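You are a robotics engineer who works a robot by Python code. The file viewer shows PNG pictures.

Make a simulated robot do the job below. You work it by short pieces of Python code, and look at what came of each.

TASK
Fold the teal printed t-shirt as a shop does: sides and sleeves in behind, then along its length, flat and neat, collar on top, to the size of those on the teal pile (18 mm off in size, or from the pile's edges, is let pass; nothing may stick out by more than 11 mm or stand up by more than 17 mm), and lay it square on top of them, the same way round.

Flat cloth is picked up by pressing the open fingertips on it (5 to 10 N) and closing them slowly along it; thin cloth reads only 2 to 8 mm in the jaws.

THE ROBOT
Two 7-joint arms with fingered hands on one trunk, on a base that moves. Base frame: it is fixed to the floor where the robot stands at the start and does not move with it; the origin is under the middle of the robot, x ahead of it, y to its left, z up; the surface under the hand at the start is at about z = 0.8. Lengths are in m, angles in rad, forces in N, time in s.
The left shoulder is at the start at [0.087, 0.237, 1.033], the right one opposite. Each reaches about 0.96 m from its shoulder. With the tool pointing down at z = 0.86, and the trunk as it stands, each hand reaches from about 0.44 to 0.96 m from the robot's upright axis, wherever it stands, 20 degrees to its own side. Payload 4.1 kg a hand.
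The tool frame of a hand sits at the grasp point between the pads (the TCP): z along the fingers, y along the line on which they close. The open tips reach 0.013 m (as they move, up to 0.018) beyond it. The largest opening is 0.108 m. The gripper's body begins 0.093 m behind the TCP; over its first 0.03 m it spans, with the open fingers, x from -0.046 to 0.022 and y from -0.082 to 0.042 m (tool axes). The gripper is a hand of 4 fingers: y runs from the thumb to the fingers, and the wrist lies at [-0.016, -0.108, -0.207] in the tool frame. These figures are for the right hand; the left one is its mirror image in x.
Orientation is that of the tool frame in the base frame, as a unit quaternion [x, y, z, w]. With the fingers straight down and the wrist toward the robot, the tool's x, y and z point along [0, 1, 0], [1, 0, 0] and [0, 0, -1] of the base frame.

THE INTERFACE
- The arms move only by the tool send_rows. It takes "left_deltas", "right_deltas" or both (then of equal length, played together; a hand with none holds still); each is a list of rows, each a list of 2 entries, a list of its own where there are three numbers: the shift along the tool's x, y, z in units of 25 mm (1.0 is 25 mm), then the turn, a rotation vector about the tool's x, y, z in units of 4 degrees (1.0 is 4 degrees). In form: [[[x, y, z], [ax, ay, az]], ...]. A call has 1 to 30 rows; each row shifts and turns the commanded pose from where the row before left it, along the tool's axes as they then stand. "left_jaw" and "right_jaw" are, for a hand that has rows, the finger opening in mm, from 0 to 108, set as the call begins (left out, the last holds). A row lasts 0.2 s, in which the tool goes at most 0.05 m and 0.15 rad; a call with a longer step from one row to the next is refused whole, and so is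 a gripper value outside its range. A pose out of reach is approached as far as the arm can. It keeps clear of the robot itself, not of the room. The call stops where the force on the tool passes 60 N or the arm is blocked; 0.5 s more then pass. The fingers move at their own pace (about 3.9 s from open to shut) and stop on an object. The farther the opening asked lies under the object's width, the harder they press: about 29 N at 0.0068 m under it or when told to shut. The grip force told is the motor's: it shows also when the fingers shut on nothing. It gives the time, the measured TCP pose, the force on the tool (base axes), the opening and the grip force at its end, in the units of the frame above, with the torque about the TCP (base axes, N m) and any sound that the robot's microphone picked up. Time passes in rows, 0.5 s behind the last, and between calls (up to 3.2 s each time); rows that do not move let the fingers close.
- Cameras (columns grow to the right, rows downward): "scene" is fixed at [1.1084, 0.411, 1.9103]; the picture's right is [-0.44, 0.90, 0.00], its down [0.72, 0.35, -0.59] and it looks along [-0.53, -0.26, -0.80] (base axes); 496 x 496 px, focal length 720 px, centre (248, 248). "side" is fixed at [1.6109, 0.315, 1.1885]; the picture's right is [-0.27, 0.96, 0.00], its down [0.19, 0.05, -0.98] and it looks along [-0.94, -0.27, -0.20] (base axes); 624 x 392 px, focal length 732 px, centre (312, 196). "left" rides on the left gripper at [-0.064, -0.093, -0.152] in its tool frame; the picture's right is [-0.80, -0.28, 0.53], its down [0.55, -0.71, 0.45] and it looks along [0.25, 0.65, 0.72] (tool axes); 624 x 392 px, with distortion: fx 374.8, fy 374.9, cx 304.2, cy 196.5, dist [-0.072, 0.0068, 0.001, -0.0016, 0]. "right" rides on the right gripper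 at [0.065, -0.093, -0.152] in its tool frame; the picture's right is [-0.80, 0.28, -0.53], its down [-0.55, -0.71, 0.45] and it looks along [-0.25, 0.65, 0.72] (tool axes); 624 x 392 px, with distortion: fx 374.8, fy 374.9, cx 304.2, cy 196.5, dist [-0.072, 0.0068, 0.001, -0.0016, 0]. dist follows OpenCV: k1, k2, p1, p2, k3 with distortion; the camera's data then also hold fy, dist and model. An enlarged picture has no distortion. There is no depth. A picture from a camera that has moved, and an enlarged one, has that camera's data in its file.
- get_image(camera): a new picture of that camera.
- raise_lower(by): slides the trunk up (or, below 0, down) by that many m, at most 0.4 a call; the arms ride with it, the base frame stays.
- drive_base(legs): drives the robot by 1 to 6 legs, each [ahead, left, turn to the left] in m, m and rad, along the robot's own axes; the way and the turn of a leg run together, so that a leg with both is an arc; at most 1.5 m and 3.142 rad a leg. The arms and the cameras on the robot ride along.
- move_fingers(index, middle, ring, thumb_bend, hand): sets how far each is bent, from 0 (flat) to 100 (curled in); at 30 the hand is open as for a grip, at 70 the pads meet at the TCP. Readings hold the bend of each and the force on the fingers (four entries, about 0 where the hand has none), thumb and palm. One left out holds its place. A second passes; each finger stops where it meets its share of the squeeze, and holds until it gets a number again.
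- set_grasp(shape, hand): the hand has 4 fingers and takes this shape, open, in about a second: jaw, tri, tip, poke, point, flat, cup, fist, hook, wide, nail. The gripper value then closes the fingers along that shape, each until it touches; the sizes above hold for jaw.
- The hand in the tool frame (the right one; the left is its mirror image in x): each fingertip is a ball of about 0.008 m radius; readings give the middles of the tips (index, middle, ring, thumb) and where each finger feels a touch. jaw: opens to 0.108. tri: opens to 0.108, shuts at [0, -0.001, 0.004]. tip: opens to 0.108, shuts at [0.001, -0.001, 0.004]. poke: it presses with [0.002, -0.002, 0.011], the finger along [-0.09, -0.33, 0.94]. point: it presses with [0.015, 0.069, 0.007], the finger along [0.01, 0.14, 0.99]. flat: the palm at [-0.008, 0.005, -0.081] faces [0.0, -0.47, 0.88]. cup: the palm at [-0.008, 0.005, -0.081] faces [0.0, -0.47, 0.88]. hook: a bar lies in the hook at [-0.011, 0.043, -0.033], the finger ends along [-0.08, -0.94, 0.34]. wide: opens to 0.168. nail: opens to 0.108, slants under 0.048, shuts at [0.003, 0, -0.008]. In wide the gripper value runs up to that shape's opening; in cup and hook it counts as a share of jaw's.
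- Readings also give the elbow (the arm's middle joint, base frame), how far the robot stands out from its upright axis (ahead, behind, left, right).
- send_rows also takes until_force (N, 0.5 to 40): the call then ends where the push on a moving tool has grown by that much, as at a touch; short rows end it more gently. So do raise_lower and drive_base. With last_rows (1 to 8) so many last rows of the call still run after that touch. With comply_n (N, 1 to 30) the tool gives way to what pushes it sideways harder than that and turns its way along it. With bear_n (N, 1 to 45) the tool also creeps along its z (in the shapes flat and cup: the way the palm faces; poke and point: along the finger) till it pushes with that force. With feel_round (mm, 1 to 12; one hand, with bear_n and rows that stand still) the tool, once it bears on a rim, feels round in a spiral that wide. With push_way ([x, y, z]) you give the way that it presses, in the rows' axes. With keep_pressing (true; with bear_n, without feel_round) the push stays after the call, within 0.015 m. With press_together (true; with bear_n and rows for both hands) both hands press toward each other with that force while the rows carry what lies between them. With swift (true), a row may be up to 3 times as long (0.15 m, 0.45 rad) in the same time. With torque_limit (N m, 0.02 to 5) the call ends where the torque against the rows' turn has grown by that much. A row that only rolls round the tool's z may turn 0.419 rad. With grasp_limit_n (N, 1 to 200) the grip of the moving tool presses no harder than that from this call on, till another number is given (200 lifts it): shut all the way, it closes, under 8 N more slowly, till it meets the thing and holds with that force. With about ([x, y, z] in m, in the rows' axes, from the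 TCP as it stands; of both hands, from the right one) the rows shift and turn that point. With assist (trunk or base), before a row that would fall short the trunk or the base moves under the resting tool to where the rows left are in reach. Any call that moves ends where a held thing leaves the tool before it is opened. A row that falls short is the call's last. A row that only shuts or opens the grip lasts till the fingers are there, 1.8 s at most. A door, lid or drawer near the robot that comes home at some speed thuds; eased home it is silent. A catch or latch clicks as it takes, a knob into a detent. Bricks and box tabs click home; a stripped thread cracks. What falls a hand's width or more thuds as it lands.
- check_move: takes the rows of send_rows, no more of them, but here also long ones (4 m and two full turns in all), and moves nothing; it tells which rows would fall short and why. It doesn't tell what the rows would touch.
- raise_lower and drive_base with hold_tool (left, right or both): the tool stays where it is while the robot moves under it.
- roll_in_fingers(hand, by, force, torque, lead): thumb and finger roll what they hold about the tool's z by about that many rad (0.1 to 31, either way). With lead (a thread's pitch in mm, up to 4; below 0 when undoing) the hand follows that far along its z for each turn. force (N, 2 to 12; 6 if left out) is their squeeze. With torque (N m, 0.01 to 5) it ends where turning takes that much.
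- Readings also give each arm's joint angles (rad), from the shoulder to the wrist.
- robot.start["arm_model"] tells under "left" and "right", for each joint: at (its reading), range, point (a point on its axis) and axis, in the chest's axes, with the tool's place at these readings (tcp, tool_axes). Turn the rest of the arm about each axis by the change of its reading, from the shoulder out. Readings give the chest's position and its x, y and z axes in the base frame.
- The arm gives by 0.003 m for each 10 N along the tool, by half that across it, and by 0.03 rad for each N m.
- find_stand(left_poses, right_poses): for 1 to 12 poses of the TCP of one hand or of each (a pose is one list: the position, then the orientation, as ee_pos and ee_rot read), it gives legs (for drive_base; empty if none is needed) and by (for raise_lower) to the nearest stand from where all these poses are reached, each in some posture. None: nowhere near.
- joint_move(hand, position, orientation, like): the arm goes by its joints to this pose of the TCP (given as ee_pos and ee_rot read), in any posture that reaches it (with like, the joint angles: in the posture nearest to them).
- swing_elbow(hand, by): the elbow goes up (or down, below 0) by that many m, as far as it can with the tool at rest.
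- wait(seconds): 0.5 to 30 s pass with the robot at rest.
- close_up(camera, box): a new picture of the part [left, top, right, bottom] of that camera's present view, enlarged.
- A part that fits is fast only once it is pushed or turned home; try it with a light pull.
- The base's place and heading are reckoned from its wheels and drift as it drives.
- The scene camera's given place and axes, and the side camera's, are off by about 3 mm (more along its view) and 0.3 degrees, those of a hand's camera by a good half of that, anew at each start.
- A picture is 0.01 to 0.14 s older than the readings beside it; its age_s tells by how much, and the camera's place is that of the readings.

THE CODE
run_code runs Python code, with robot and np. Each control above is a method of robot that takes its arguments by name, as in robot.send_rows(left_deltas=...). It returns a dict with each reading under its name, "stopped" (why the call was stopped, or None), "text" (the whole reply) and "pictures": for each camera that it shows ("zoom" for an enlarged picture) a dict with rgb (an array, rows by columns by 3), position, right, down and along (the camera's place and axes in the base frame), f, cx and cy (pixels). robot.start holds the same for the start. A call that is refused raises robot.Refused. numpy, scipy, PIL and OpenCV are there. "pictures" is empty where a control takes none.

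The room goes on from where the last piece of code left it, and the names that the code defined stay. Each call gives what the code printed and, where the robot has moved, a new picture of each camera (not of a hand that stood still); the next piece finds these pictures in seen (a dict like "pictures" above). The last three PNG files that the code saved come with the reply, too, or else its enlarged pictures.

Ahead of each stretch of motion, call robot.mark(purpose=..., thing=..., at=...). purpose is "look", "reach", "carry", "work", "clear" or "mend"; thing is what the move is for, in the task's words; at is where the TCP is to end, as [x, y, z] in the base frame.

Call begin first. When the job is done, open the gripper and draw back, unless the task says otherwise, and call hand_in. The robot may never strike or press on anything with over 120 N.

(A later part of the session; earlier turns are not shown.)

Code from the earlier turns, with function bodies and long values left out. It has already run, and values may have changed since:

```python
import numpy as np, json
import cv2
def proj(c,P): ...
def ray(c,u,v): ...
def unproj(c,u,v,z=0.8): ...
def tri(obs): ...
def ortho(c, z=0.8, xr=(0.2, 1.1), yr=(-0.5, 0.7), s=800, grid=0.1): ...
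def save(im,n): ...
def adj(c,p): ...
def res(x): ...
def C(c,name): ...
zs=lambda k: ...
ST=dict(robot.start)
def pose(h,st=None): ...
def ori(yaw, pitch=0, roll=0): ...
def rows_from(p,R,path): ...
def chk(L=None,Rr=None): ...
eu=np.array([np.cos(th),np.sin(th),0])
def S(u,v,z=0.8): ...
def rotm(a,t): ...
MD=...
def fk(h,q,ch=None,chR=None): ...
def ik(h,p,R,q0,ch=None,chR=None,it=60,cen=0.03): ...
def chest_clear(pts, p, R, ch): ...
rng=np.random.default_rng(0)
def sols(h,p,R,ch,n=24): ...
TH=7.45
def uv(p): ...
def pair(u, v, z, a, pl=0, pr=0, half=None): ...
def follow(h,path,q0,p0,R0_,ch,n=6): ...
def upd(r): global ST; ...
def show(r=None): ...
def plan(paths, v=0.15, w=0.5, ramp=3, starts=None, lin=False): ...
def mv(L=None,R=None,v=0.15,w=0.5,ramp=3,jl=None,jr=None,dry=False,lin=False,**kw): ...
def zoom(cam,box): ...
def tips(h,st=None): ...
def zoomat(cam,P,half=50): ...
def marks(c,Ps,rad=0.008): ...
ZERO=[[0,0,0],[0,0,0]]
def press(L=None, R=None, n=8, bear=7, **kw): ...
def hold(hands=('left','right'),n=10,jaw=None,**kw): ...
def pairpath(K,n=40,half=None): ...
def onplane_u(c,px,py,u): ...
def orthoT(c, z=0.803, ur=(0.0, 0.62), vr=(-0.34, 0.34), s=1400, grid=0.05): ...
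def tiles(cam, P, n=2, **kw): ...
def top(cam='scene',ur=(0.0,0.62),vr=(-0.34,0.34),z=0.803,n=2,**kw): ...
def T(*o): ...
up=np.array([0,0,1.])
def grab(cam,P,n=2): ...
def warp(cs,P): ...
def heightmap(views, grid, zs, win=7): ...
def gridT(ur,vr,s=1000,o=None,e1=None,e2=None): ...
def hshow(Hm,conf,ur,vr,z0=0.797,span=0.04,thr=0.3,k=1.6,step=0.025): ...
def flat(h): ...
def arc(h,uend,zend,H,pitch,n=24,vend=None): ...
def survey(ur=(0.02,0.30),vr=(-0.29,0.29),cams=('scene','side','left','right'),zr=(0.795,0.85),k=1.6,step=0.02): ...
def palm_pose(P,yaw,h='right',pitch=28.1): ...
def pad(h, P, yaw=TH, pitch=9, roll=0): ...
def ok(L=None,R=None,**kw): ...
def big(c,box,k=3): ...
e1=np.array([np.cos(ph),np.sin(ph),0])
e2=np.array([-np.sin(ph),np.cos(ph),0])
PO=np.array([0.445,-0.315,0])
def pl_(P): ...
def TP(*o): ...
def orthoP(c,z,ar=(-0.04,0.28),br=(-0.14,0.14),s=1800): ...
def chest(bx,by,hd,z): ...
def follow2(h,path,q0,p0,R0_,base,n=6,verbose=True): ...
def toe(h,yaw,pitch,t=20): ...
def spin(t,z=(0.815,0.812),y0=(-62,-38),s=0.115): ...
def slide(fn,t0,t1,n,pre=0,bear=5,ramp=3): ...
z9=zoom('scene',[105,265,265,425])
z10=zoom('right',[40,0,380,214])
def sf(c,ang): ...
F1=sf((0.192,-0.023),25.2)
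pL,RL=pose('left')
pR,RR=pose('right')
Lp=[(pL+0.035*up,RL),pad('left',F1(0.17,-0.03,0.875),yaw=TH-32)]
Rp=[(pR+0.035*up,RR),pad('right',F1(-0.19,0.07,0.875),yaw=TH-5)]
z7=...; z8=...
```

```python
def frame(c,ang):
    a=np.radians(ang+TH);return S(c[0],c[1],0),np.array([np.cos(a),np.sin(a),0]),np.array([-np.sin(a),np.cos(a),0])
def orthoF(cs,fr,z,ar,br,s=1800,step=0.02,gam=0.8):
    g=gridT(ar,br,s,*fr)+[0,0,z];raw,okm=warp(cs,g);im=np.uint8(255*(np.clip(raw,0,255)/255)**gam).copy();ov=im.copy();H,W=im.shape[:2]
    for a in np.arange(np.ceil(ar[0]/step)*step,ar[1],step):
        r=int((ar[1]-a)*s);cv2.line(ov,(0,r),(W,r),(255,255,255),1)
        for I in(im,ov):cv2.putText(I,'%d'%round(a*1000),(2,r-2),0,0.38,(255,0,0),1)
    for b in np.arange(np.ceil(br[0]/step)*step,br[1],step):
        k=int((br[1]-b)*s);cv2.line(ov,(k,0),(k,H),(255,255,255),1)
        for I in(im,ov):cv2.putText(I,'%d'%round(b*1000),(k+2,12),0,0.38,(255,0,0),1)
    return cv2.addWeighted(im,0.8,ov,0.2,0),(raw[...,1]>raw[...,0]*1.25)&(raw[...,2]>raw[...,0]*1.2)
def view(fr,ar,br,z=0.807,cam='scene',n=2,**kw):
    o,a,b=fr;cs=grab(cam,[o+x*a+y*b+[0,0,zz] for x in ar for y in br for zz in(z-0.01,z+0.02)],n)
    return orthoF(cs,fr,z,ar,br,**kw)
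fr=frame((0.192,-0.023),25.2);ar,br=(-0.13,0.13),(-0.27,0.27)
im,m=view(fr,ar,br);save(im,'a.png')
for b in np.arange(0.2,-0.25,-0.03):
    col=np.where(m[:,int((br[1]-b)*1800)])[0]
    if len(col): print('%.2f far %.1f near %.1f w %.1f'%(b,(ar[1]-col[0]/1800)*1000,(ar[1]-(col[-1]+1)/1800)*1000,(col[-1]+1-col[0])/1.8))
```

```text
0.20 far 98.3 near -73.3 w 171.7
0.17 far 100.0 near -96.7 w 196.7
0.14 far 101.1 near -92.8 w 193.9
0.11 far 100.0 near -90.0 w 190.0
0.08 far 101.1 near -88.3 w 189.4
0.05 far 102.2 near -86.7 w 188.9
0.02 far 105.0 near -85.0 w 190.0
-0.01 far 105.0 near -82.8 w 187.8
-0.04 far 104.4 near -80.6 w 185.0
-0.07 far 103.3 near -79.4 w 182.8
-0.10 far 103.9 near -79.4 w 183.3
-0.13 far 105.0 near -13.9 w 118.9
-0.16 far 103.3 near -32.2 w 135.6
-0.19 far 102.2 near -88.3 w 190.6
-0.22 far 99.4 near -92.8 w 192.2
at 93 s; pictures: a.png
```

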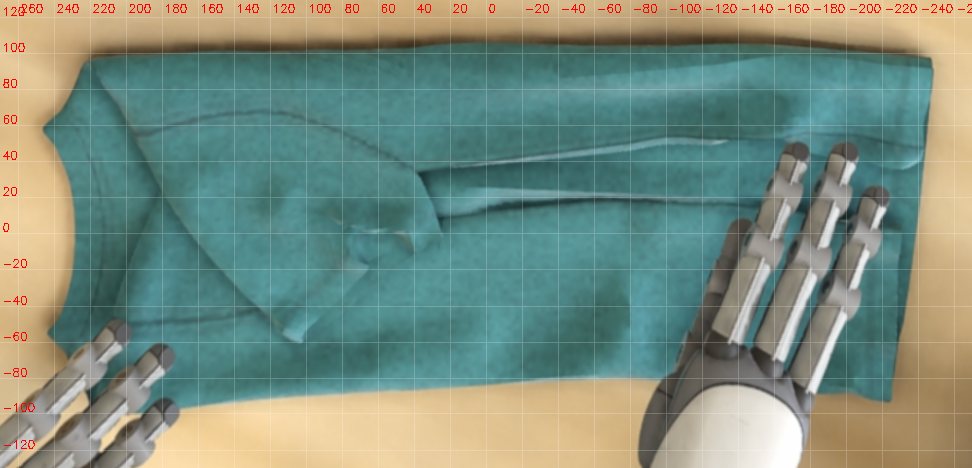

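```python
def spin2(t,z=(0.8135,0.8125)):
    phi=25.2+(89-25.2)*t;cu=0.192+(0.27-0.192)*(1-(1-t)**1.5);cv=-0.023-0.057*t
    k=min(1,t/0.35);k=3*k*k-2*k**3
    F=sf((cu,cv),phi)
    return [pad('left',F(0.157+0.002*k,-0.026,z[0]),yaw=TH+phi-60-1*k),pad('right',F(-0.203-0.005*k,0.066+0.006*k,z[1]),yaw=TH+phi-38+4*k)]
P=[spin2(0,(0.845,0.845))]+[spin2(t) for t in np.linspace(0,1,9)]
c=chk([p[0] for p in P],[p[1] for p in P]);print(c)
for i,h in enumerate(('left','right')):
    print(h);follow2(h,[p[i] for p in P][1::2],ST[h+'_joint angles'],*pose(h),(-0.07,-0.01,0,1.175))
```

```text
right hand would fall short: row 9, 10 (row 9: joint 3, 5 at its end (1 is at the shoulder); short by 0.006 m and 0.052 rad; the last pose is in reach with the trunk moved by -0.1 m; with assist the robot looks for a place from which the rows are in reach)
left fingertips at the last pose, as now bent (base frame): [[0.463, 0.034, 0.816], [0.458, 0.06, 0.812], [0.437, 0.074, 0.816], [0.423, 0.003, 0.812]]
right fingertips at the last pose, as now bent (base frame): [[0.786, 0.198, 0.816], [0.811, 0.197, 0.811], [0.828, 0.178, 0.815], [0.76, 0.154, 0.811]]
left
   [ 0.41  1.6  -1.48  2.27 -0.65 -0.47  1.85] err 0.000 mar 0.25 j4 el [0.06 0.61 1.17] wr [0.2  0.39 0.96] clr 0.23
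   [ 0.31  1.31 -1.42  2.47 -0.4  -1.08  1.61] err 0.000 mar 0.04 j4 el [0.08 0.59 1.06] wr [0.18 0.28 0.96] clr 0.13
   [ 0.18  0.77 -1.23  2.46 -0.39 -1.64  1.4 ] err 0.000 mar 0.05 j4 el [0.08 0.47 0.89] wr [0.18 0.16 0.96] clr 0.05
   [-0.09  0.05 -0.91  2.16 -0.78 -1.68  0.97] err 0.000 mar 0.32 j6 el [-0.01  0.22  0.79] wr [0.2  0.04 0.96] clr 0.06
   [-0.02 -0.29 -0.85  1.78 -1.02 -1.74  1.15] err 0.000 mar 0.11 j2 el [0.01 0.1  0.81] wr [ 0.25 -0.08  0.96] clr 0.05
right
   [ 1.61  0.28 -1.9   1.4  -2.35  1.09 -1.16] err 0.000 mar 0.51 j5 el [ 0.4  -0.21  1.19] wr [0.45 0.03 0.96] clr 0.16
   [ 1.54  0.36 -1.86  1.21 -2.36  0.7  -1.59] err 0.000 mar 0.51 j5 el [ 0.41 -0.24  1.17] wr [ 0.52 -0.01  0.96] clr 0.17
   [ 1.45  0.32 -1.84  0.85 -1.75  0.32 -2.52] err 0.000 mar 0.49 j7 el [ 0.4  -0.24  1.14] wr [ 0.59 -0.03  0.96] clr 0.17
   [ 1.21  0.07 -0.97  0.21 -1.39  0.59 -3.  ] err 0.295 mar 0.00 j7 el [ 0.37 -0.17  1.05] wr [ 0.66 -0.04  0.97] clr 0.13
   [ 1.52  0.14 -2.57  0.42  1.36  1.46 -3.  ] err 0.871 mar 0.00 j3 el [ 0.4  -0.18  1.13] wr [ 0.72 -0.11  1.06] clr 0.15
at 93 s; pictures: scene, side
```

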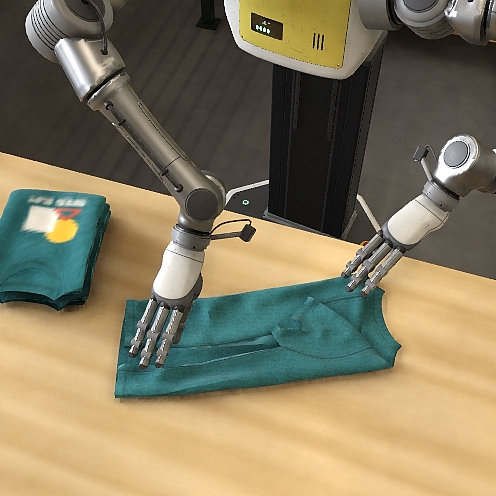

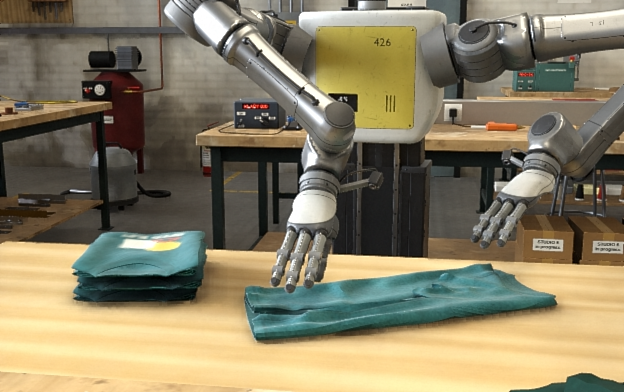

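```python
def spin2(t,z=(0.8135,0.8125)):
    phi=25.2+(89-25.2)*t;cu=0.192+(0.258-0.192)*(1-(1-t)**1.5);cv=-0.023-0.07*t
    k=min(1,t/0.35);k=3*k*k-2*k**3
    F=sf((cu,cv),phi)
    return [pad('left',F(0.145+0.002*k,-0.034,z[0]),yaw=TH+phi-70-1*k),pad('right',F(-0.208-0.005*k,0.058+0.006*k,z[1]),yaw=TH+phi-60+4*k)]
P=[spin2(0,(0.845,0.845))]+[spin2(t) for t in np.linspace(0,1,9)]
c=chk([p[0] for p in P],[p[1] for p in P]);print(c)
if 'every row' in c:
    robot.mark(purpose='reach',thing='teal t-shirt, flat hands on the two leading corners',at=list(map(float,P[1][0][0])))
    r=mv([P[0][0],P[1][0]],[P[0][1],P[1][1]],v=0.1,w=0.5,ramp=3)
    for h in('left','right'): print(np.array([[(p-fr[0])@fr[2],(p-fr[0])@fr[1],p[2]] for p in tips(h)]),ST[h+'_elbow'])
    save(view(fr,ar,br)[0],'a.png')
```

```text
right hand would fall short: row 10 (row 10: joint 7 at its end (1 is at the shoulder); short by 0.006 m and 0.105 rad; another posture of the arm reaches the last pose; with assist the robot looks for a place from which the rows are in reach)
left fingertips at the last pose, as now bent (base frame): [[0.461, 0.013, 0.816], [0.461, 0.039, 0.812], [0.442, 0.057, 0.816], [0.416, -0.011, 0.812]]
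right fingertips at the last pose, as now bent (base frame): [[0.784, 0.186, 0.816], [0.807, 0.176, 0.811], [0.816, 0.152, 0.815], [0.744, 0.155, 0.811]]
at 93 s; pictures: scene, side
```

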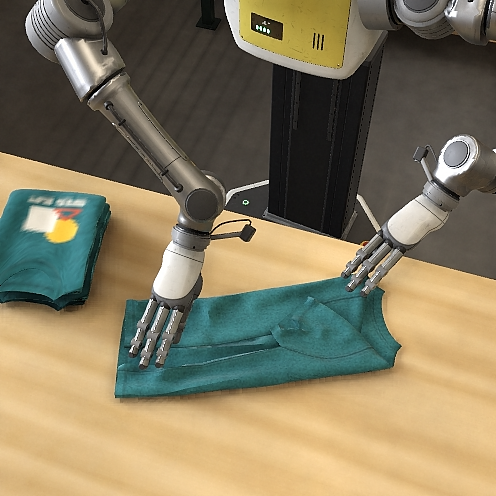

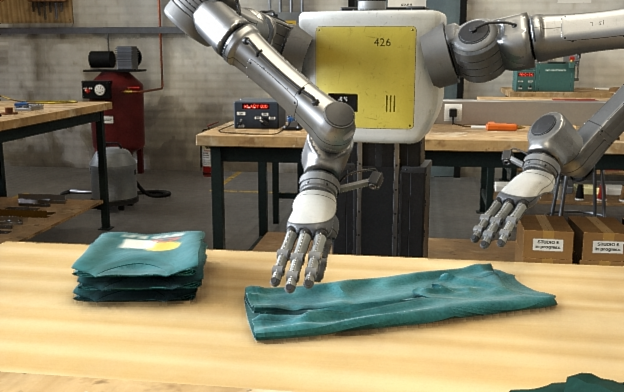

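```python
def sols2(h,p,R,base,n=30):
    ch,chR=chest(*base);out=[];lo,hi=MD[h]['rng'].T
    for i in range(n):
        q,e,er,pts=ik(h,p,R,rng.uniform(lo,hi)*.9,ch,chR,it=60)
        if e<0.002 and er<0.01:
            out.append((round(np.minimum(q-lo,hi-q).min(),2),round(chest_clear(pts,p,R,ch),2),np.round(q,2),np.round(pts[3],2)))
    out.sort(key=lambda x:-x[0]);k=set();res_=[]
    for x in out:
        key=(round((x[2][4]+x[2][6])/2.5),x[2][5]>0,x[2][2]>0,x[2][2]>-1.3)
        if key not in k and x[1]>0.02: k.add(key);res_.append(x)
    return res_
for nm,p,R,base in[('hem',S(0.5,-0.165,0.813),ori(TH+20),(-0.07,-0.01,0,1.075)),('A2 end',S(0.06,-0.165,0.84),ori(TH+20,30),(-0.07,-0.01,0,1.275)),
    ('clamp',S(-0.078,-0.165,0.80),toe('right',TH,70),(-0.25,-0.01,0,1.175)),('clamp low',S(-0.078,-0.165,0.80),toe('right',TH,70),(-0.3,-0.01,0,1.025)),('drape',PO+0.2*e1-0.07*e2+[0,0,0.89],toe('right',20,-40),(0,-0.3,10,1.175))]:
    print(nm)
    for x in sols2('right',p,R,base): print('   ',*x)
```

```text
hem
A2 end
    0.54 0.15 [ 0.22  0.53 -1.15  1.98 -0.63 -0.84  1.19] [ 0.1  -0.41  0.94]
    0.54 0.15 [ 0.45  0.64 -1.42  1.97 -0.67 -0.97  1.51] [ 0.18 -0.44  0.99]
    0.13 0.04 [-0.33 -0.27 -0.13  1.97 -2.61  0.74  2.24] [-0.08 -0.14  0.92]
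    0.06 0.16 [ 0.99  0.66 -1.68  2.17  2.8   1.28 -1.43] [ 0.33 -0.41  1.12]
clamp
    0.55 0.19 [ 0.51  0.64 -1.46  1.6  -1.59 -1.17  2.45] [ 0.01 -0.44  0.9 ]
    0.5 0.2 [ 0.52  0.67 -1.45  2.01  1.72  1.19 -1.11] [ 0.02 -0.45  0.91]
    0.48 0.1 [-0.22  0.08 -0.6   1.87  0.39  0.26 -0.34] [-0.24 -0.26  0.8 ]
    0.33 0.08 [-0.29 -0.08 -0.23  1.97  1.97 -0.35 -1.89] [-0.26 -0.21  0.8 ]
clamp low
    0.61 0.17 [ 0.53  0.7  -1.17  1.91 -1.34 -0.91  2.13] [-0.02 -0.46  0.77]
    0.36 0.09 [-0.05 -0.04 -0.37  1.89 -1.25  0.08  1.34] [-0.22 -0.22  0.64]
    0.23 0.18 [ 0.94  0.81 -1.5   2.28  2.16  1.34 -1.22] [ 0.07 -0.46  0.89]
drape
    0.89 0.22 [ 1.53  0.82 -1.66  1.49  1.97 -1.06  0.87] [ 0.5  -0.61  1.23]
    0.61 0.22 [ 1.21  0.78 -1.12  1.5   1.62 -1.39  0.96] [ 0.49 -0.63  1.13]
    0.41 0.22 [ 1.17  0.72 -1.04  1.06 -1.53  1.46 -2.59] [ 0.49 -0.62  1.11]
    0.39 0.22 [ 1.3   0.77 -1.34  1.08 -1.3   1.31 -2.61] [ 0.5  -0.62  1.15]
    0.09 0.12 [ 1.71 -0.31  2.04  1.07 -1.38 -1.59 -0.42] [ 0.42 -0.26  1.17]
    0.07 0.11 [ 1.75 -0.33  2.17  1.5   1.71  1.57  2.31] [ 0.41 -0.25  1.18]
at 93 s; pictures: none, as the robot has not moved
```

```python
def spin2(t,z=(0.8135,0.8125),yl=-85,yr=-60):
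    phi=25.2+(89-25.2)*t;cu=0.192+(0.22-0.192)*(1-(1-t)**2);cv=-0.023-0.117*t
    k=min(1,t/0.35);k=3*k*k-2*k**3
    F=sf((cu,cv),phi)
    return [pad('left',F(0.138+0.002*k,-0.044,z[0]),yaw=TH+phi+yl-1*k),pad('right',F(-0.208-0.005*k,0.058+0.006*k,z[1]),yaw=TH+phi+yr+4*k)]
P=[spin2(0,(0.845,0.845))]+[spin2(t) for t in np.linspace(0,1,13)]
c=chk([p[0] for p in P],[p[1] for p in P]);print(c)
for i,h in enumerate(('left','right')):
    print(h);follow2(h,[p[i] for p in P][1::3],ST[h+'_joint angles'],*pose(h),(-0.07,-0.01,0,1.175))
for nm,h,p,R,base in[('hem','right',S(0.46,-0.215,0.813),ori(TH+20),(-0.07,-0.01,0,1.075)),('hem','left',S(0.46,-0.07,0.813),ori(TH-20),(-0.07,-0.01,0,1.075)),('hem hi','right',S(0.46,-0.215,0.813),ori(TH+20),(-0.07,-0.01,0,1.175))]:
    print(nm,h)
    for x in sols2(h,p,R,base): print('   ',*x)
```

```text
every row is in reach
left fingertips at the last pose, as now bent (base frame): [[0.431, -0.047, 0.816], [0.437, -0.022, 0.812], [0.424, 0.0, 0.816], [0.381, -0.058, 0.811]]
right fingertips at the last pose, as now bent (base frame): [[0.752, 0.135, 0.817], [0.775, 0.124, 0.811], [0.784, 0.1, 0.816], [0.712, 0.103, 0.812]]
left
   [ 0.14  1.53 -0.94  1.99 -0.86  0.21  1.81] err 0.000 mar 0.52 j4 el [0.04 0.61 1.14] wr [0.27 0.44 0.96] clr 0.30
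   [ 0.64  1.48 -1.7   2.33 -0.55 -0.53  1.66] err 0.000 mar 0.18 j4 el [0.11 0.6  1.14] wr [0.22 0.34 0.96] clr 0.19
   [ 0.46  1.07 -1.55  2.49 -0.35 -1.23  1.47] err 0.000 mar 0.02 j4 el [0.14 0.54 1.  ] wr [0.18 0.21 0.96] clr 0.08
   [ 0.21  0.47 -1.29  2.35 -0.45 -1.7   1.2 ] err 0.000 mar 0.16 j4 el [0.09 0.37 0.83] wr [0.17 0.07 0.96] clr 0.05
   [-0.05 -0.13 -1.06  1.96 -0.85 -1.64  0.96] err 0.000 mar 0.27 j2 el [-0.    0.15  0.8 ] wr [ 0.19 -0.06  0.96] clr 0.05
right
   [ 1.61  0.08 -1.89  1.08 -2.11  1.28 -1.08] err 0.000 mar 0.48 j2 el [ 0.39 -0.13  1.17] wr [0.47 0.12 0.96] clr 0.14
   [ 1.6   0.19 -1.91  1.13 -2.23  1.   -1.3 ] err 0.000 mar 0.60 j2 el [ 0.4  -0.18  1.18] wr [0.5  0.06 0.96] clr 0.15
   [ 1.55  0.28 -1.87  1.09 -2.28  0.73 -1.59] err 0.000 mar 0.58 j5 el [ 0.4  -0.21  1.17] wr [0.53 0.02 0.96] clr 0.16
   [ 1.5   0.33 -1.84  0.99 -2.12  0.45 -2.03] err 0.000 mar 0.73 j3 el [ 0.4  -0.23  1.16] wr [ 0.56 -0.01  0.96] clr 0.17
   [ 1.34  0.38 -1.66  0.88 -1.56  0.33 -3.  ] err 0.006 mar 0.00 j7 el [ 0.39 -0.27  1.1 ] wr [ 0.59 -0.04  0.96] clr 0.17
hem right
hem left
    1.02 0.2 [ 1.44  0.61 -1.51  1.07  1.26 -0.78  0.72] [0.39 0.32 1.07]
    0.99 0.2 [ 1.34  0.59 -1.29  1.05  1.12 -0.89  0.65] [0.39 0.32 1.04]
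    0.83 0.18 [ 1.16  0.43 -0.76  0.99  0.77 -1.13  0.43] [0.38 0.29 0.97]
    0.46 0.13 [ 1.13  0.06  0.1   0.83  0.11 -1.27 -0.  ] [0.37 0.18 0.94]
    0.19 0.12 [ 1.46 -0.21  1.67  1.01  2.32  1.09  2.26] [0.37 0.08 1.01]
    0.0 0.18 [ 1.7   0.51 -2.43  0.72 -0.39  0.46  3.  ] [0.4  0.27 1.14]
hem hi right
at 93 s; pictures: scene, side
```

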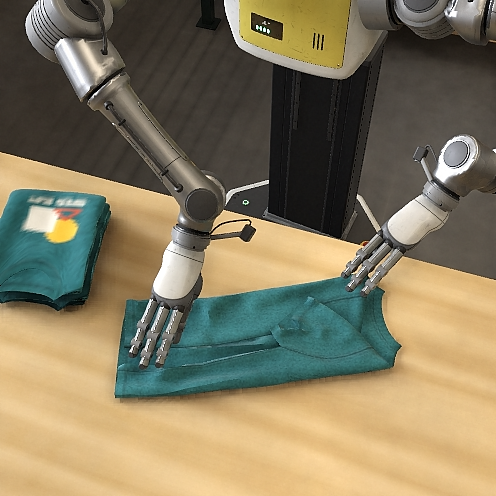

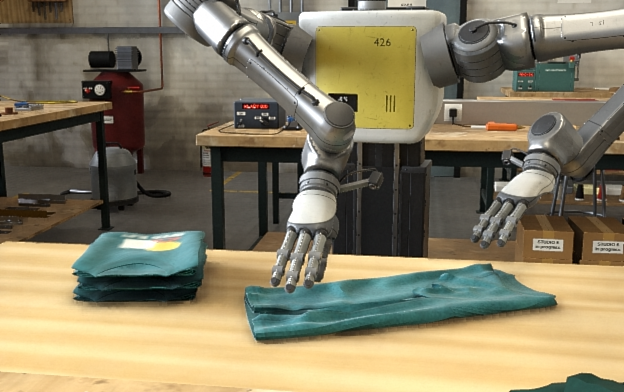

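```python
ch,chR=chest(-0.07,-0.01,0,1.075)
for q0 in([1.44,0.4,-1.5,0.8,1.2,-0.6,0.7],[1.44,0.4,-1.5,0.8,-1.9,0.6,-2.4]):
    q,e,er,pts=ik('right',S(0.46,-0.215,0.813),ori(TH+20),q0,ch,chR,it=100);print(np.round(q,2),e,er,pts[1],pts[5],np.linalg.norm(pts[1]-pts[5]))
def P7(p,R): return [float(x) for x in np.r_[p,R.as_quat()]]
for u in(0.46,0.42):
    r=robot.find_stand(left_poses=[P7(S(u,-0.07,0.813),ori(TH-20))],right_poses=[P7(S(u,-0.215,0.813),ori(TH+20))]);print(u,r['text'][:400])
r=robot.find_stand(left_poses=[P7(S(-0.078,-0.07,0.80),toe('left',TH,70))],right_poses=[P7(S(-0.078,-0.215,0.80),toe('right',TH,70))]);print(r['text'][:400])
```

```text
[ 1.51  0.16 -1.39  0.45  1.55 -0.79  0.12] 0.005904974444742027 0.003647152368096002 [ 0.0216 -0.2425  1.0949] [ 0.7247 -0.0725  1.0175] 0.7274594955713779
[ 1.57  0.13 -2.57  0.1   0.26  0.86 -3.  ] 0.11285298777344864 0.7798224834580894 [ 0.0216 -0.2421  1.096 ] [ 0.7172 -0.0631  1.0611] 0.7190356222601224
0.46 legs: [[0.225, 0.0, 0.0]]
by: 0.0
0.42 legs: [[0.15, 0.0, 0.0]]
by: 0.0
legs: []
by: 0.0
at 93 s; pictures: scene, side
```

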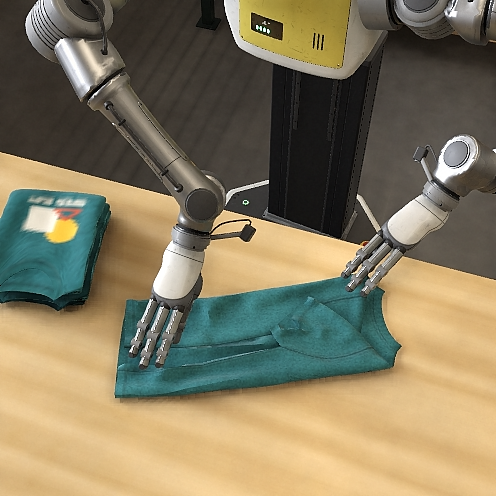

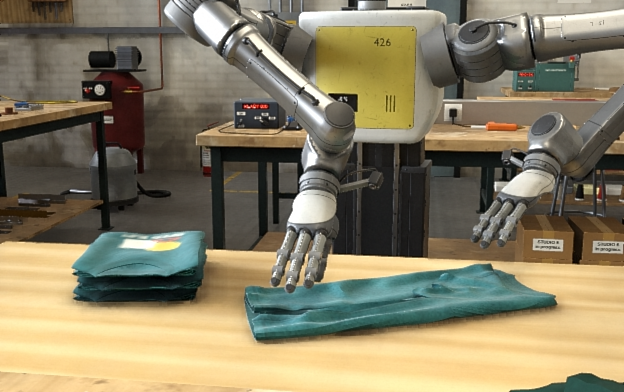

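```python
P=[spin2(0,(0.85,0.85)),spin2(0)]
robot.mark(purpose='reach',thing='teal t-shirt, flat hands on the two leading corners',at=list(map(float,P[1][0][0])))
if ok([P[0][0],P[1][0]],[P[0][1],P[1][1]],v=0.1,w=0.5,ramp=3):
    r=mv([P[0][0],P[1][0]],[P[0][1],P[1][1]],v=0.1,w=0.5,ramp=3)
    for h in('left','right'): print(np.array([[(p-fr[0])@fr[2],(p-fr[0])@fr[1],p[2]] for p in tips(h)]),ST[h+'_elbow'])
    save(view(fr,ar,br)[0],'a.png')
```

```text
11 rows; every row is in reach
stopped: None t 95.6 chest [-0.0657, -0.0061, 1.1752]
left uvz [0.0273 0.1728 0.7751] xy [0.34   0.3217] F [0.7, 0.5, -1.2] open 0.0 grip 0.1 ff [0.0, 0.0, 0.0, 0.2, 0.0, 0.0] q [0.096, 1.529, -0.878, 2.002, -0.956, 0.222, 1.899]
right uvz [ 0.2487 -0.1142  0.7739] xy [0.5967 0.0658] F [-0.7, 0.6, 0.8] open 0.1037 grip 0.1 ff [0.1, 0.0, 0.1, 0.0, 0.0, 0.0] q [1.627, 0.093, -1.908, 1.107, -2.093, 1.269, -1.058]
left err mm [-1.1  0.4  0.4] deg 0.26
right err mm [-0.7  0.2  0.2] deg 0.51
[[ 0.1476 -0.0687  0.8167]
 [ 0.14   -0.0445  0.8138]
 [ 0.1501 -0.0202  0.8171]
 [ 0.197  -0.0751  0.8132]] [0.037, 0.611, 1.138]
[[-0.1855  0.0724  0.8161]
 [-0.2083  0.0583  0.8121]
 [-0.2116  0.033   0.8152]
 [-0.1411  0.0489  0.8115]] [0.391, -0.135, 1.175]
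at 96 s; pictures: scene, right, left, side, a.png
```

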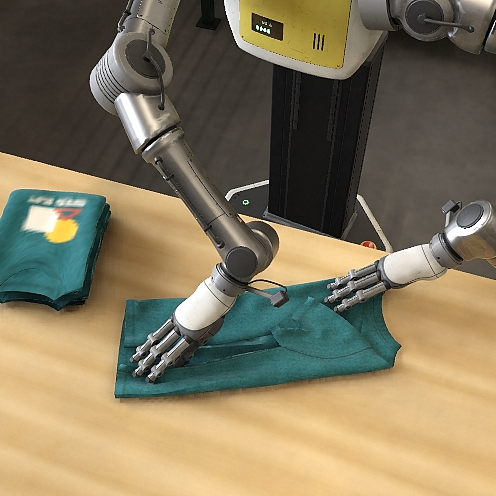

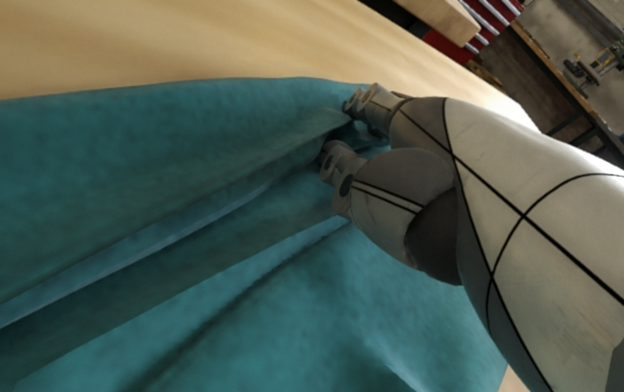

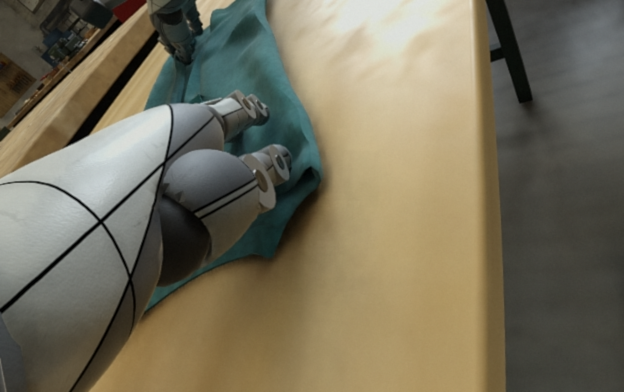

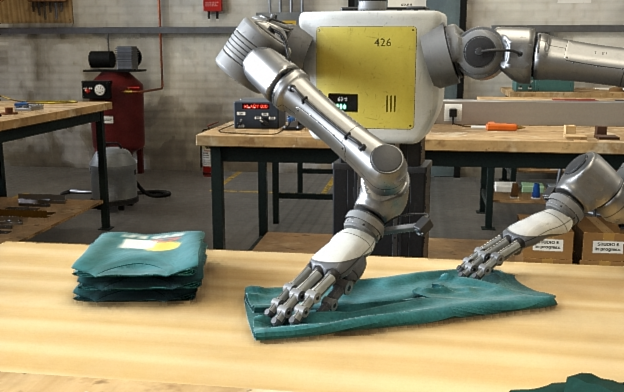

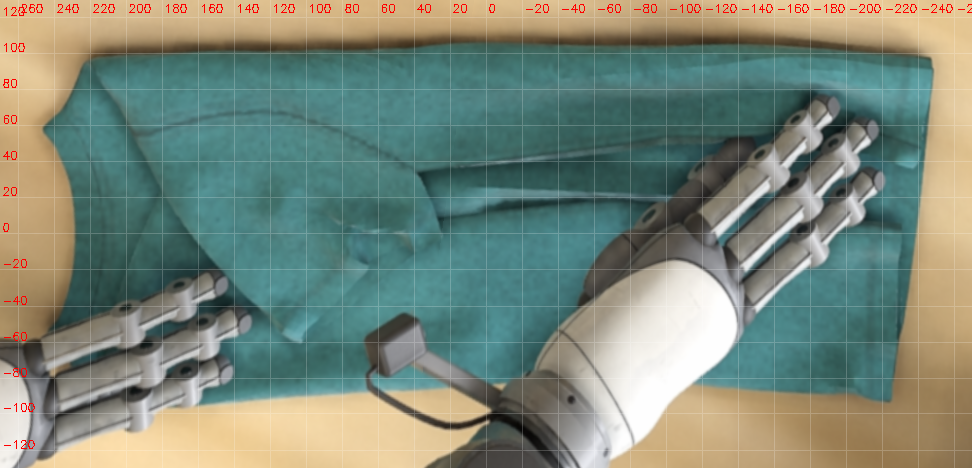

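```python
robot.mark(purpose='work',thing='teal t-shirt, turn the strip on the table so the collar is toward me',at=list(map(float,spin2(1)[0][0])))
r=slide(spin2,0,0.42,13,pre=4,bear=3.5)
t=0.42;fr=frame((0.192+(0.22-0.192)*(1-(1-t)**2),-0.023-0.117*t),25.2+63.8*t)
save(view(fr,ar,br)[0],'a.png')
```

```text
stopped: None t 99.5 chest [-0.0673, -0.0074, 1.1752]
left uvz [-0.0259  0.0339  0.7691] xy [0.3052 0.1771] F [1.4, 0.1, 5.5] open 0.0 grip 0.1 ff [0.0, 0.0, 0.0, 0.0, 0.0, 0.1] q [0.833, 1.227, -2.004, 2.436, -0.529, -1.052, 1.801]
right uvz [ 0.3073 -0.1316  0.7713] xy [0.6571 0.0562] F [-4.8, -1.3, 10.0] open 0.1037 grip 0.0 ff [0.0, 0.1, 0.0, 0.0, 0.1, 0.0] q [1.616, 0.23, -1.97, 1.138, -2.288, 0.794, -1.363]
left off mm [-2.   2.4 -5.6] 0.7 [0.194, 0.557, 1.096]
right off mm [-2.   2.  -2.4] 1.3 [0.402, -0.187, 1.185]
at 100 s; pictures: scene, right, left, side, a.png
```

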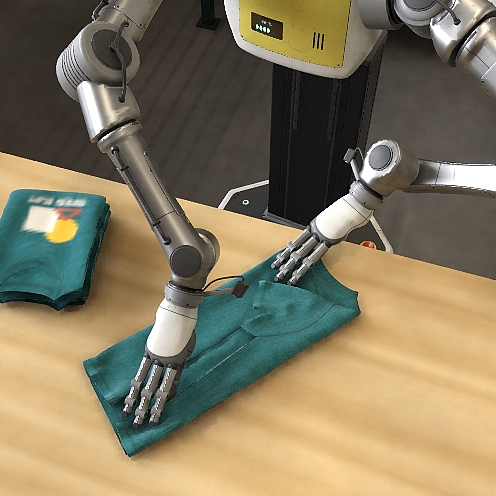

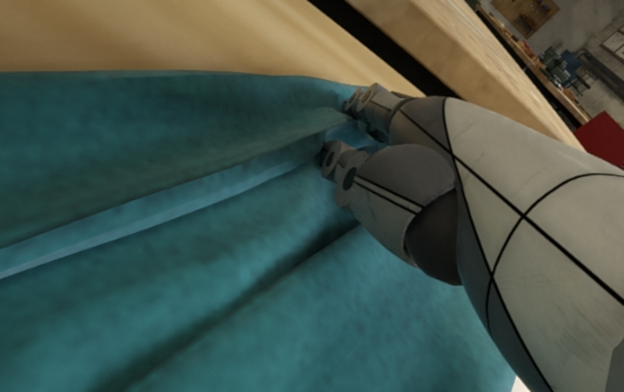

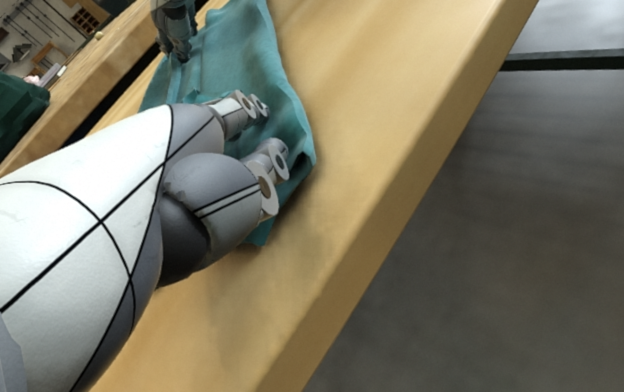

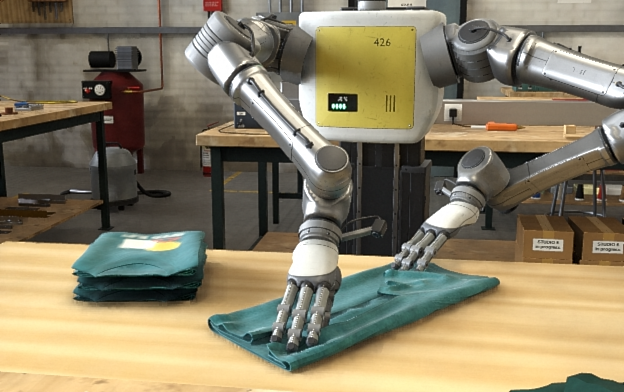

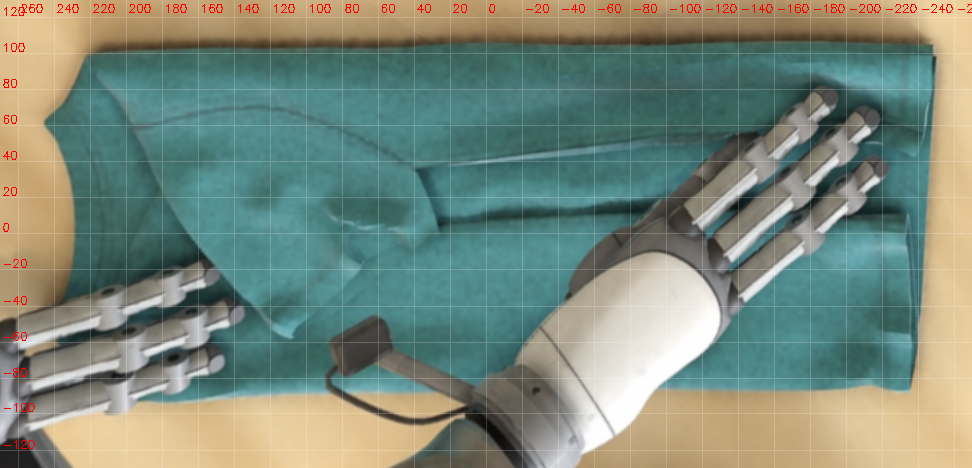

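```python
P=[spin2(t) for t in np.linspace(0.42,1,9)]
c=robot.check_move(left_deltas=rows_from(*P[0][0],[p[0] for p in P[1:]]),right_deltas=rows_from(*P[0][1],[p[1] for p in P[1:]]))['text'];print(c)
if 'every row' in c:
    r=slide(spin2,0.42,1,17,pre=1,bear=3.5)
    fr=frame((0.22,-0.14),89)
    save(view(fr,ar,br)[0],'a.png')
```

```text
every row is in reach
left fingertips at the last pose, as now bent (base frame): [[0.429, -0.045, 0.807], [0.436, -0.019, 0.805], [0.422, 0.003, 0.808], [0.381, -0.057, 0.806]]
right fingertips at the last pose, as now bent (base frame): [[0.75, 0.136, 0.809], [0.773, 0.125, 0.804], [0.782, 0.101, 0.808], [0.711, 0.105, 0.804]]
stopped: None t 103.7 chest [-0.0666, -0.0093, 1.1752]
left uvz [-0.0308 -0.1956  0.7681] xy [ 0.3301 -0.0511] F [-2.9, 0.5, 7.6] open 0.1037 grip 0.1 ff [0.0, 0.0, 0.0, 0.1, 0.0, 0.0] q [0.469, 0.169, -1.456, 2.054, -0.387, -2.044, 1.587]
right uvz [ 0.3356 -0.1289  0.7706] xy [0.6848 0.0625] F [2.2, 1.1, 4.1] open 0.1037 grip 0.1 ff [0.1, 0.1, 0.0, 0.0, 0.0, 0.0] q [1.433, 0.367, -1.892, 0.904, -1.391, 0.194, -2.96]
left off mm [-1.4  3.  -6.6] 1.4 [0.183, 0.251, 0.835]
right off mm [-0.3  1.  -3.1] 1.0 [0.401, -0.257, 1.132]
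at 104 s; pictures: scene, right, left, side, a.png
```

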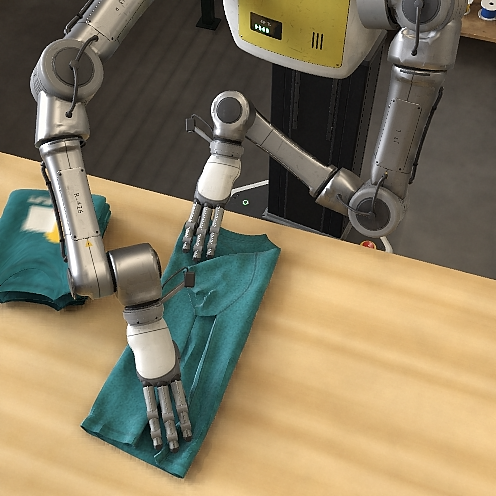

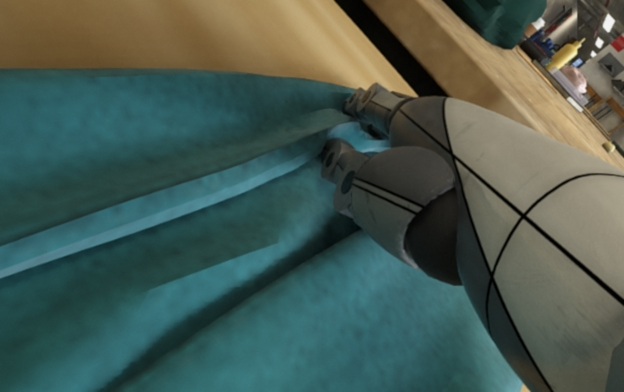

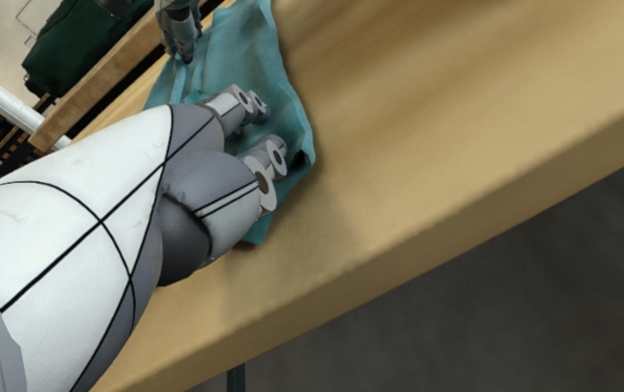

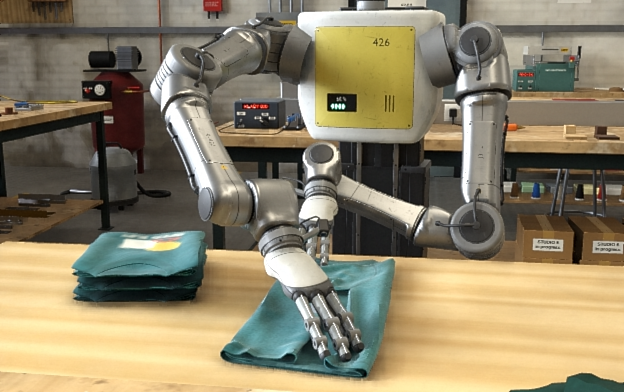

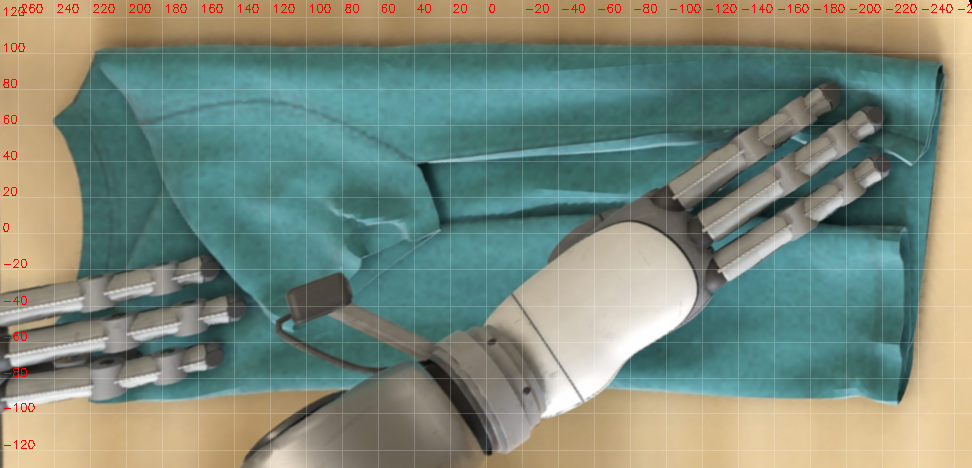

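```python
pL,RL=pose('left');pR,RR=pose('right')
Lp=[(pL+0.035*up+0.012*eu,RL),(S(0.16,-0.04,0.92),ori(TH-24,8))]
Rp=[(pR+0.04*up,RR),(S(0.33,-0.30,0.97),ori(TH+8,8))]
if ok(Lp,Rp,v=0.16,w=0.5,ramp=3):
    robot.mark(purpose='clear',thing='teal t-shirt, lift the hands off the strip',at=list(map(float,Rp[-1][0])))
    r=mv(Lp,Rp,v=0.16,w=0.5,ramp=3)
    r=upd(robot.set_grasp(shape='jaw',hand='right'));r=upd(robot.set_grasp(shape='jaw',hand='left'));show(r)
    fr=frame((0.22,-0.14),90);save(view(fr,ar,br)[0],'a.png')
    z7=zoom('side',[205,245,415,385]);save(z7['rgb'],'b.png')
```

```text
14 rows; every row is in reach
stopped: None t 107.8 chest [-0.0644, -0.009, 1.176]
left uvz [ 0.1642 -0.0402  0.9114] xy [0.5033 0.1282] F [-0.6, -0.4, -1.3] open 0.1037 grip 0.0 ff [0.0, 0.0, 0.1, 0.0, 0.0, 0.1] q [0.489, 0.536, -0.562, 2.309, 0.361, -1.648, 0.702]
right uvz [ 0.3322 -0.2972  0.968 ] xy [ 0.7032 -0.1048] F [0.4, 0.7, 0.7] open 0.1037 grip 0.1 ff [0.1, 0.0, 0.0, 0.1, 0.0, 0.0] q [1.819, 0.782, -1.972, 1.33, -1.688, 0.513, -2.267]
left err mm [ 4.2  0.3 -8.6] deg 1.25
right err mm [ 1.8  3.1 -2. ] deg 1.29
stopped: None t 109.6 chest [-0.0645, -0.0089, 1.176]
left uvz [ 0.1639 -0.0396  0.9114] xy [0.5029 0.1288] F [-0.5, 0.1, -1.3] open 0.1046 grip 0.2 ff [0.0, 0.1, 0.1, 0.1, 0.0, 0.0] q [0.489, 0.538, -0.56, 2.311, 0.363, -1.648, 0.7]
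right uvz [ 0.3318 -0.2979  0.9681] xy [ 0.7029 -0.1056] F [0.6, 0.6, 0.4] open 0.1032 grip 0.0 ff [0.1, 0.0, 0.0, 0.1, 0.1, 0.0] q [1.819, 0.784, -1.972, 1.332, -1.689, 0.513, -2.267]
at 110 s; pictures: scene, right, left, side, a.png, b.png
```

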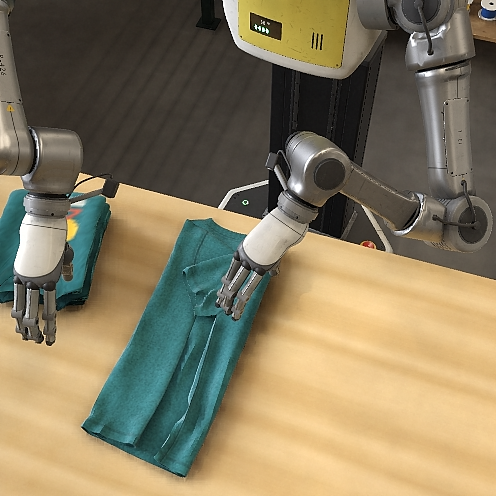

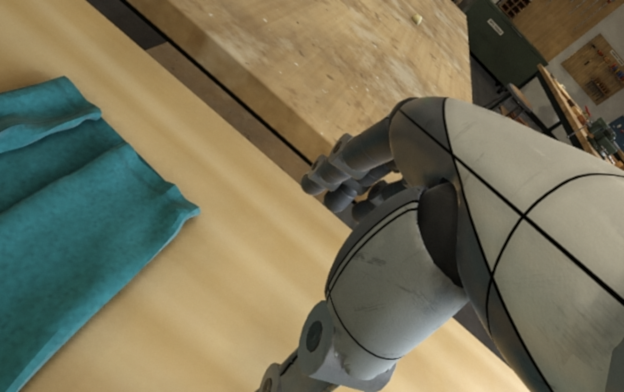

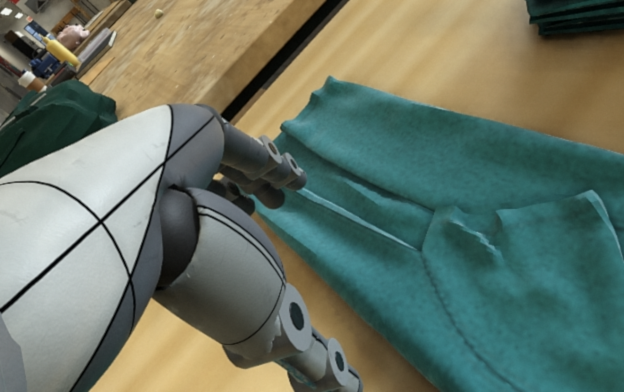

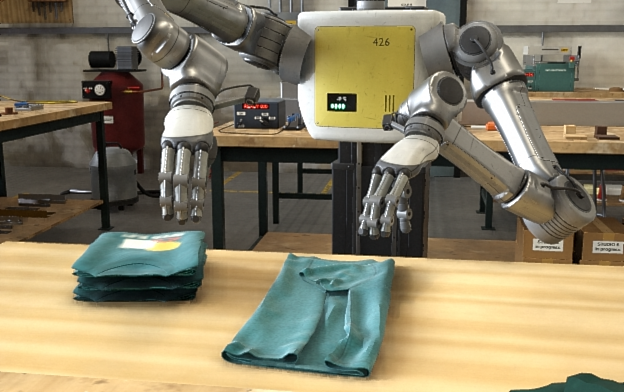

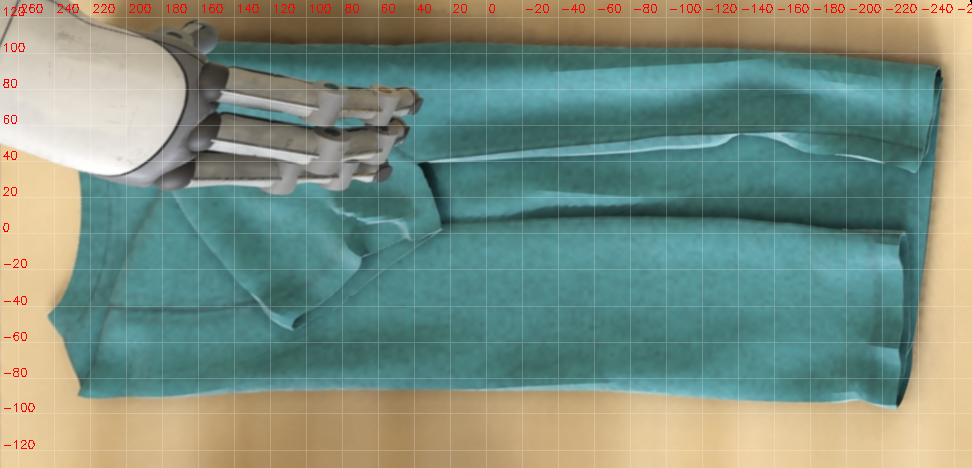

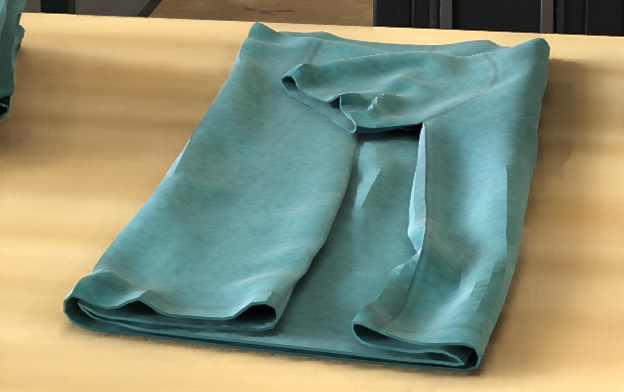

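```python
robot.mark(purpose='reach',thing='teal t-shirt, hem corners',at=list(map(float,S(0.45,-0.21,0.826))))
r=upd(robot.drive_base(legs=[[0.026,-0.031,0.13]]));show(r);print(r['robot x, y, heading'],r['chest axes'])
def curbase():
    c=np.array(ST['chest position']);ax=np.array(ST['chest axes']);return (c[0]-0.004,c[1]-0.002,np.degrees(np.arctan2(ax[0][1],ax[0][0])),c[2])
print(curbase())
ch,chR=chest(*curbase())
tgt=(S(0.41,-0.255,0.94),ori(TH+20,6))
q0=np.array(ST['right_joint angles'])
q1,e,er,_=ik('right',*tgt,q0+[-0.3,0,0.5,0,np.pi,-2*q0[5],np.pi-0.4],ch,chR);print(q0,q1,e,er)
for t in np.linspace(0,1,11):
    p,Rm,pts,_=fk('right',q0+(q1-q0)*t,ch,chR);print(np.round(uv(p),3),'cam',np.round(uv(p+Rm@[0.075,-0.093,-0.152]),3),'low tip %.3f'%min((p+Rm@x)[2] for x in([0,0.07,0.01],[0,-0.07,0.01])))
```

```text
stopped: None t 111.2 chest [-0.038, -0.0378, 1.1761]
left uvz [0.1733 0.0028 0.9119] xy [0.5068 0.1721] F [0.2, 1.5, -1.4] open 0.1032 grip 0.0 ff [0.0, 0.1, 0.0, 0.1, 0.0, 0.0] q [0.489, 0.536, -0.56, 2.313, 0.363, -1.648, 0.702]
right uvz [ 0.3731 -0.2314  0.9685] xy [ 0.7353 -0.0343] F [0.5, 0.7, 0.3] open 0.1032 grip 0.1 ff [0.0, 0.0, 0.0, 0.1, 0.0, 0.0] q [1.819, 0.784, -1.972, 1.333, -1.689, 0.513, -2.265]
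[-0.0413, -0.0373, 0.129] [[0.9915, 0.1303, -0.0041], [-0.1303, 0.9915, -0.0002], [0.004, 0.0007, 1.0]]
(np.float64(-0.041999999999999996), np.float64(-0.0398), np.float64(7.486738987758638), np.float64(1.1761))
[ 1.819  0.784 -1.972  1.333 -1.689  0.513 -2.265] [ 1.3528  0.7965 -1.4167  1.5023  0.955  -0.8004  0.9202] 3.521787733787174e-16 2.9831364172686336e-16
[ 0.37  -0.232  0.972] cam [ 0.241 -0.19   1.11 ] low tip 0.953
[ 0.347 -0.15   0.995] cam [ 0.257 -0.161  1.165] low tip 0.985
[ 0.345 -0.093  1.044] cam [ 0.288 -0.17   1.212] low tip 1.015
[ 0.365 -0.07   1.1  ] cam [ 0.323 -0.207  1.23 ] low tip 1.050
[ 0.4   -0.08   1.143] cam [ 0.348 -0.253  1.213] low tip 1.081
[ 0.438 -0.115  1.159] cam [ 0.353 -0.288  1.17 ] low tip 1.099
[ 0.469 -0.161  1.144] cam [ 0.338 -0.301  1.12 ] low tip 1.101
[ 0.482 -0.205  1.104] cam [ 0.31  -0.291  1.082] low tip 1.084
[ 0.476 -0.237  1.049] cam [ 0.285 -0.265  1.066] low tip 1.038
[ 0.45  -0.254  0.991] cam [ 0.274 -0.238  1.07 ] low tip 0.967
[ 0.41  -0.255  0.94 ] cam [ 0.283 -0.222  1.081] low tip 0.923
at 111 s; pictures: scene, right, left, side
```

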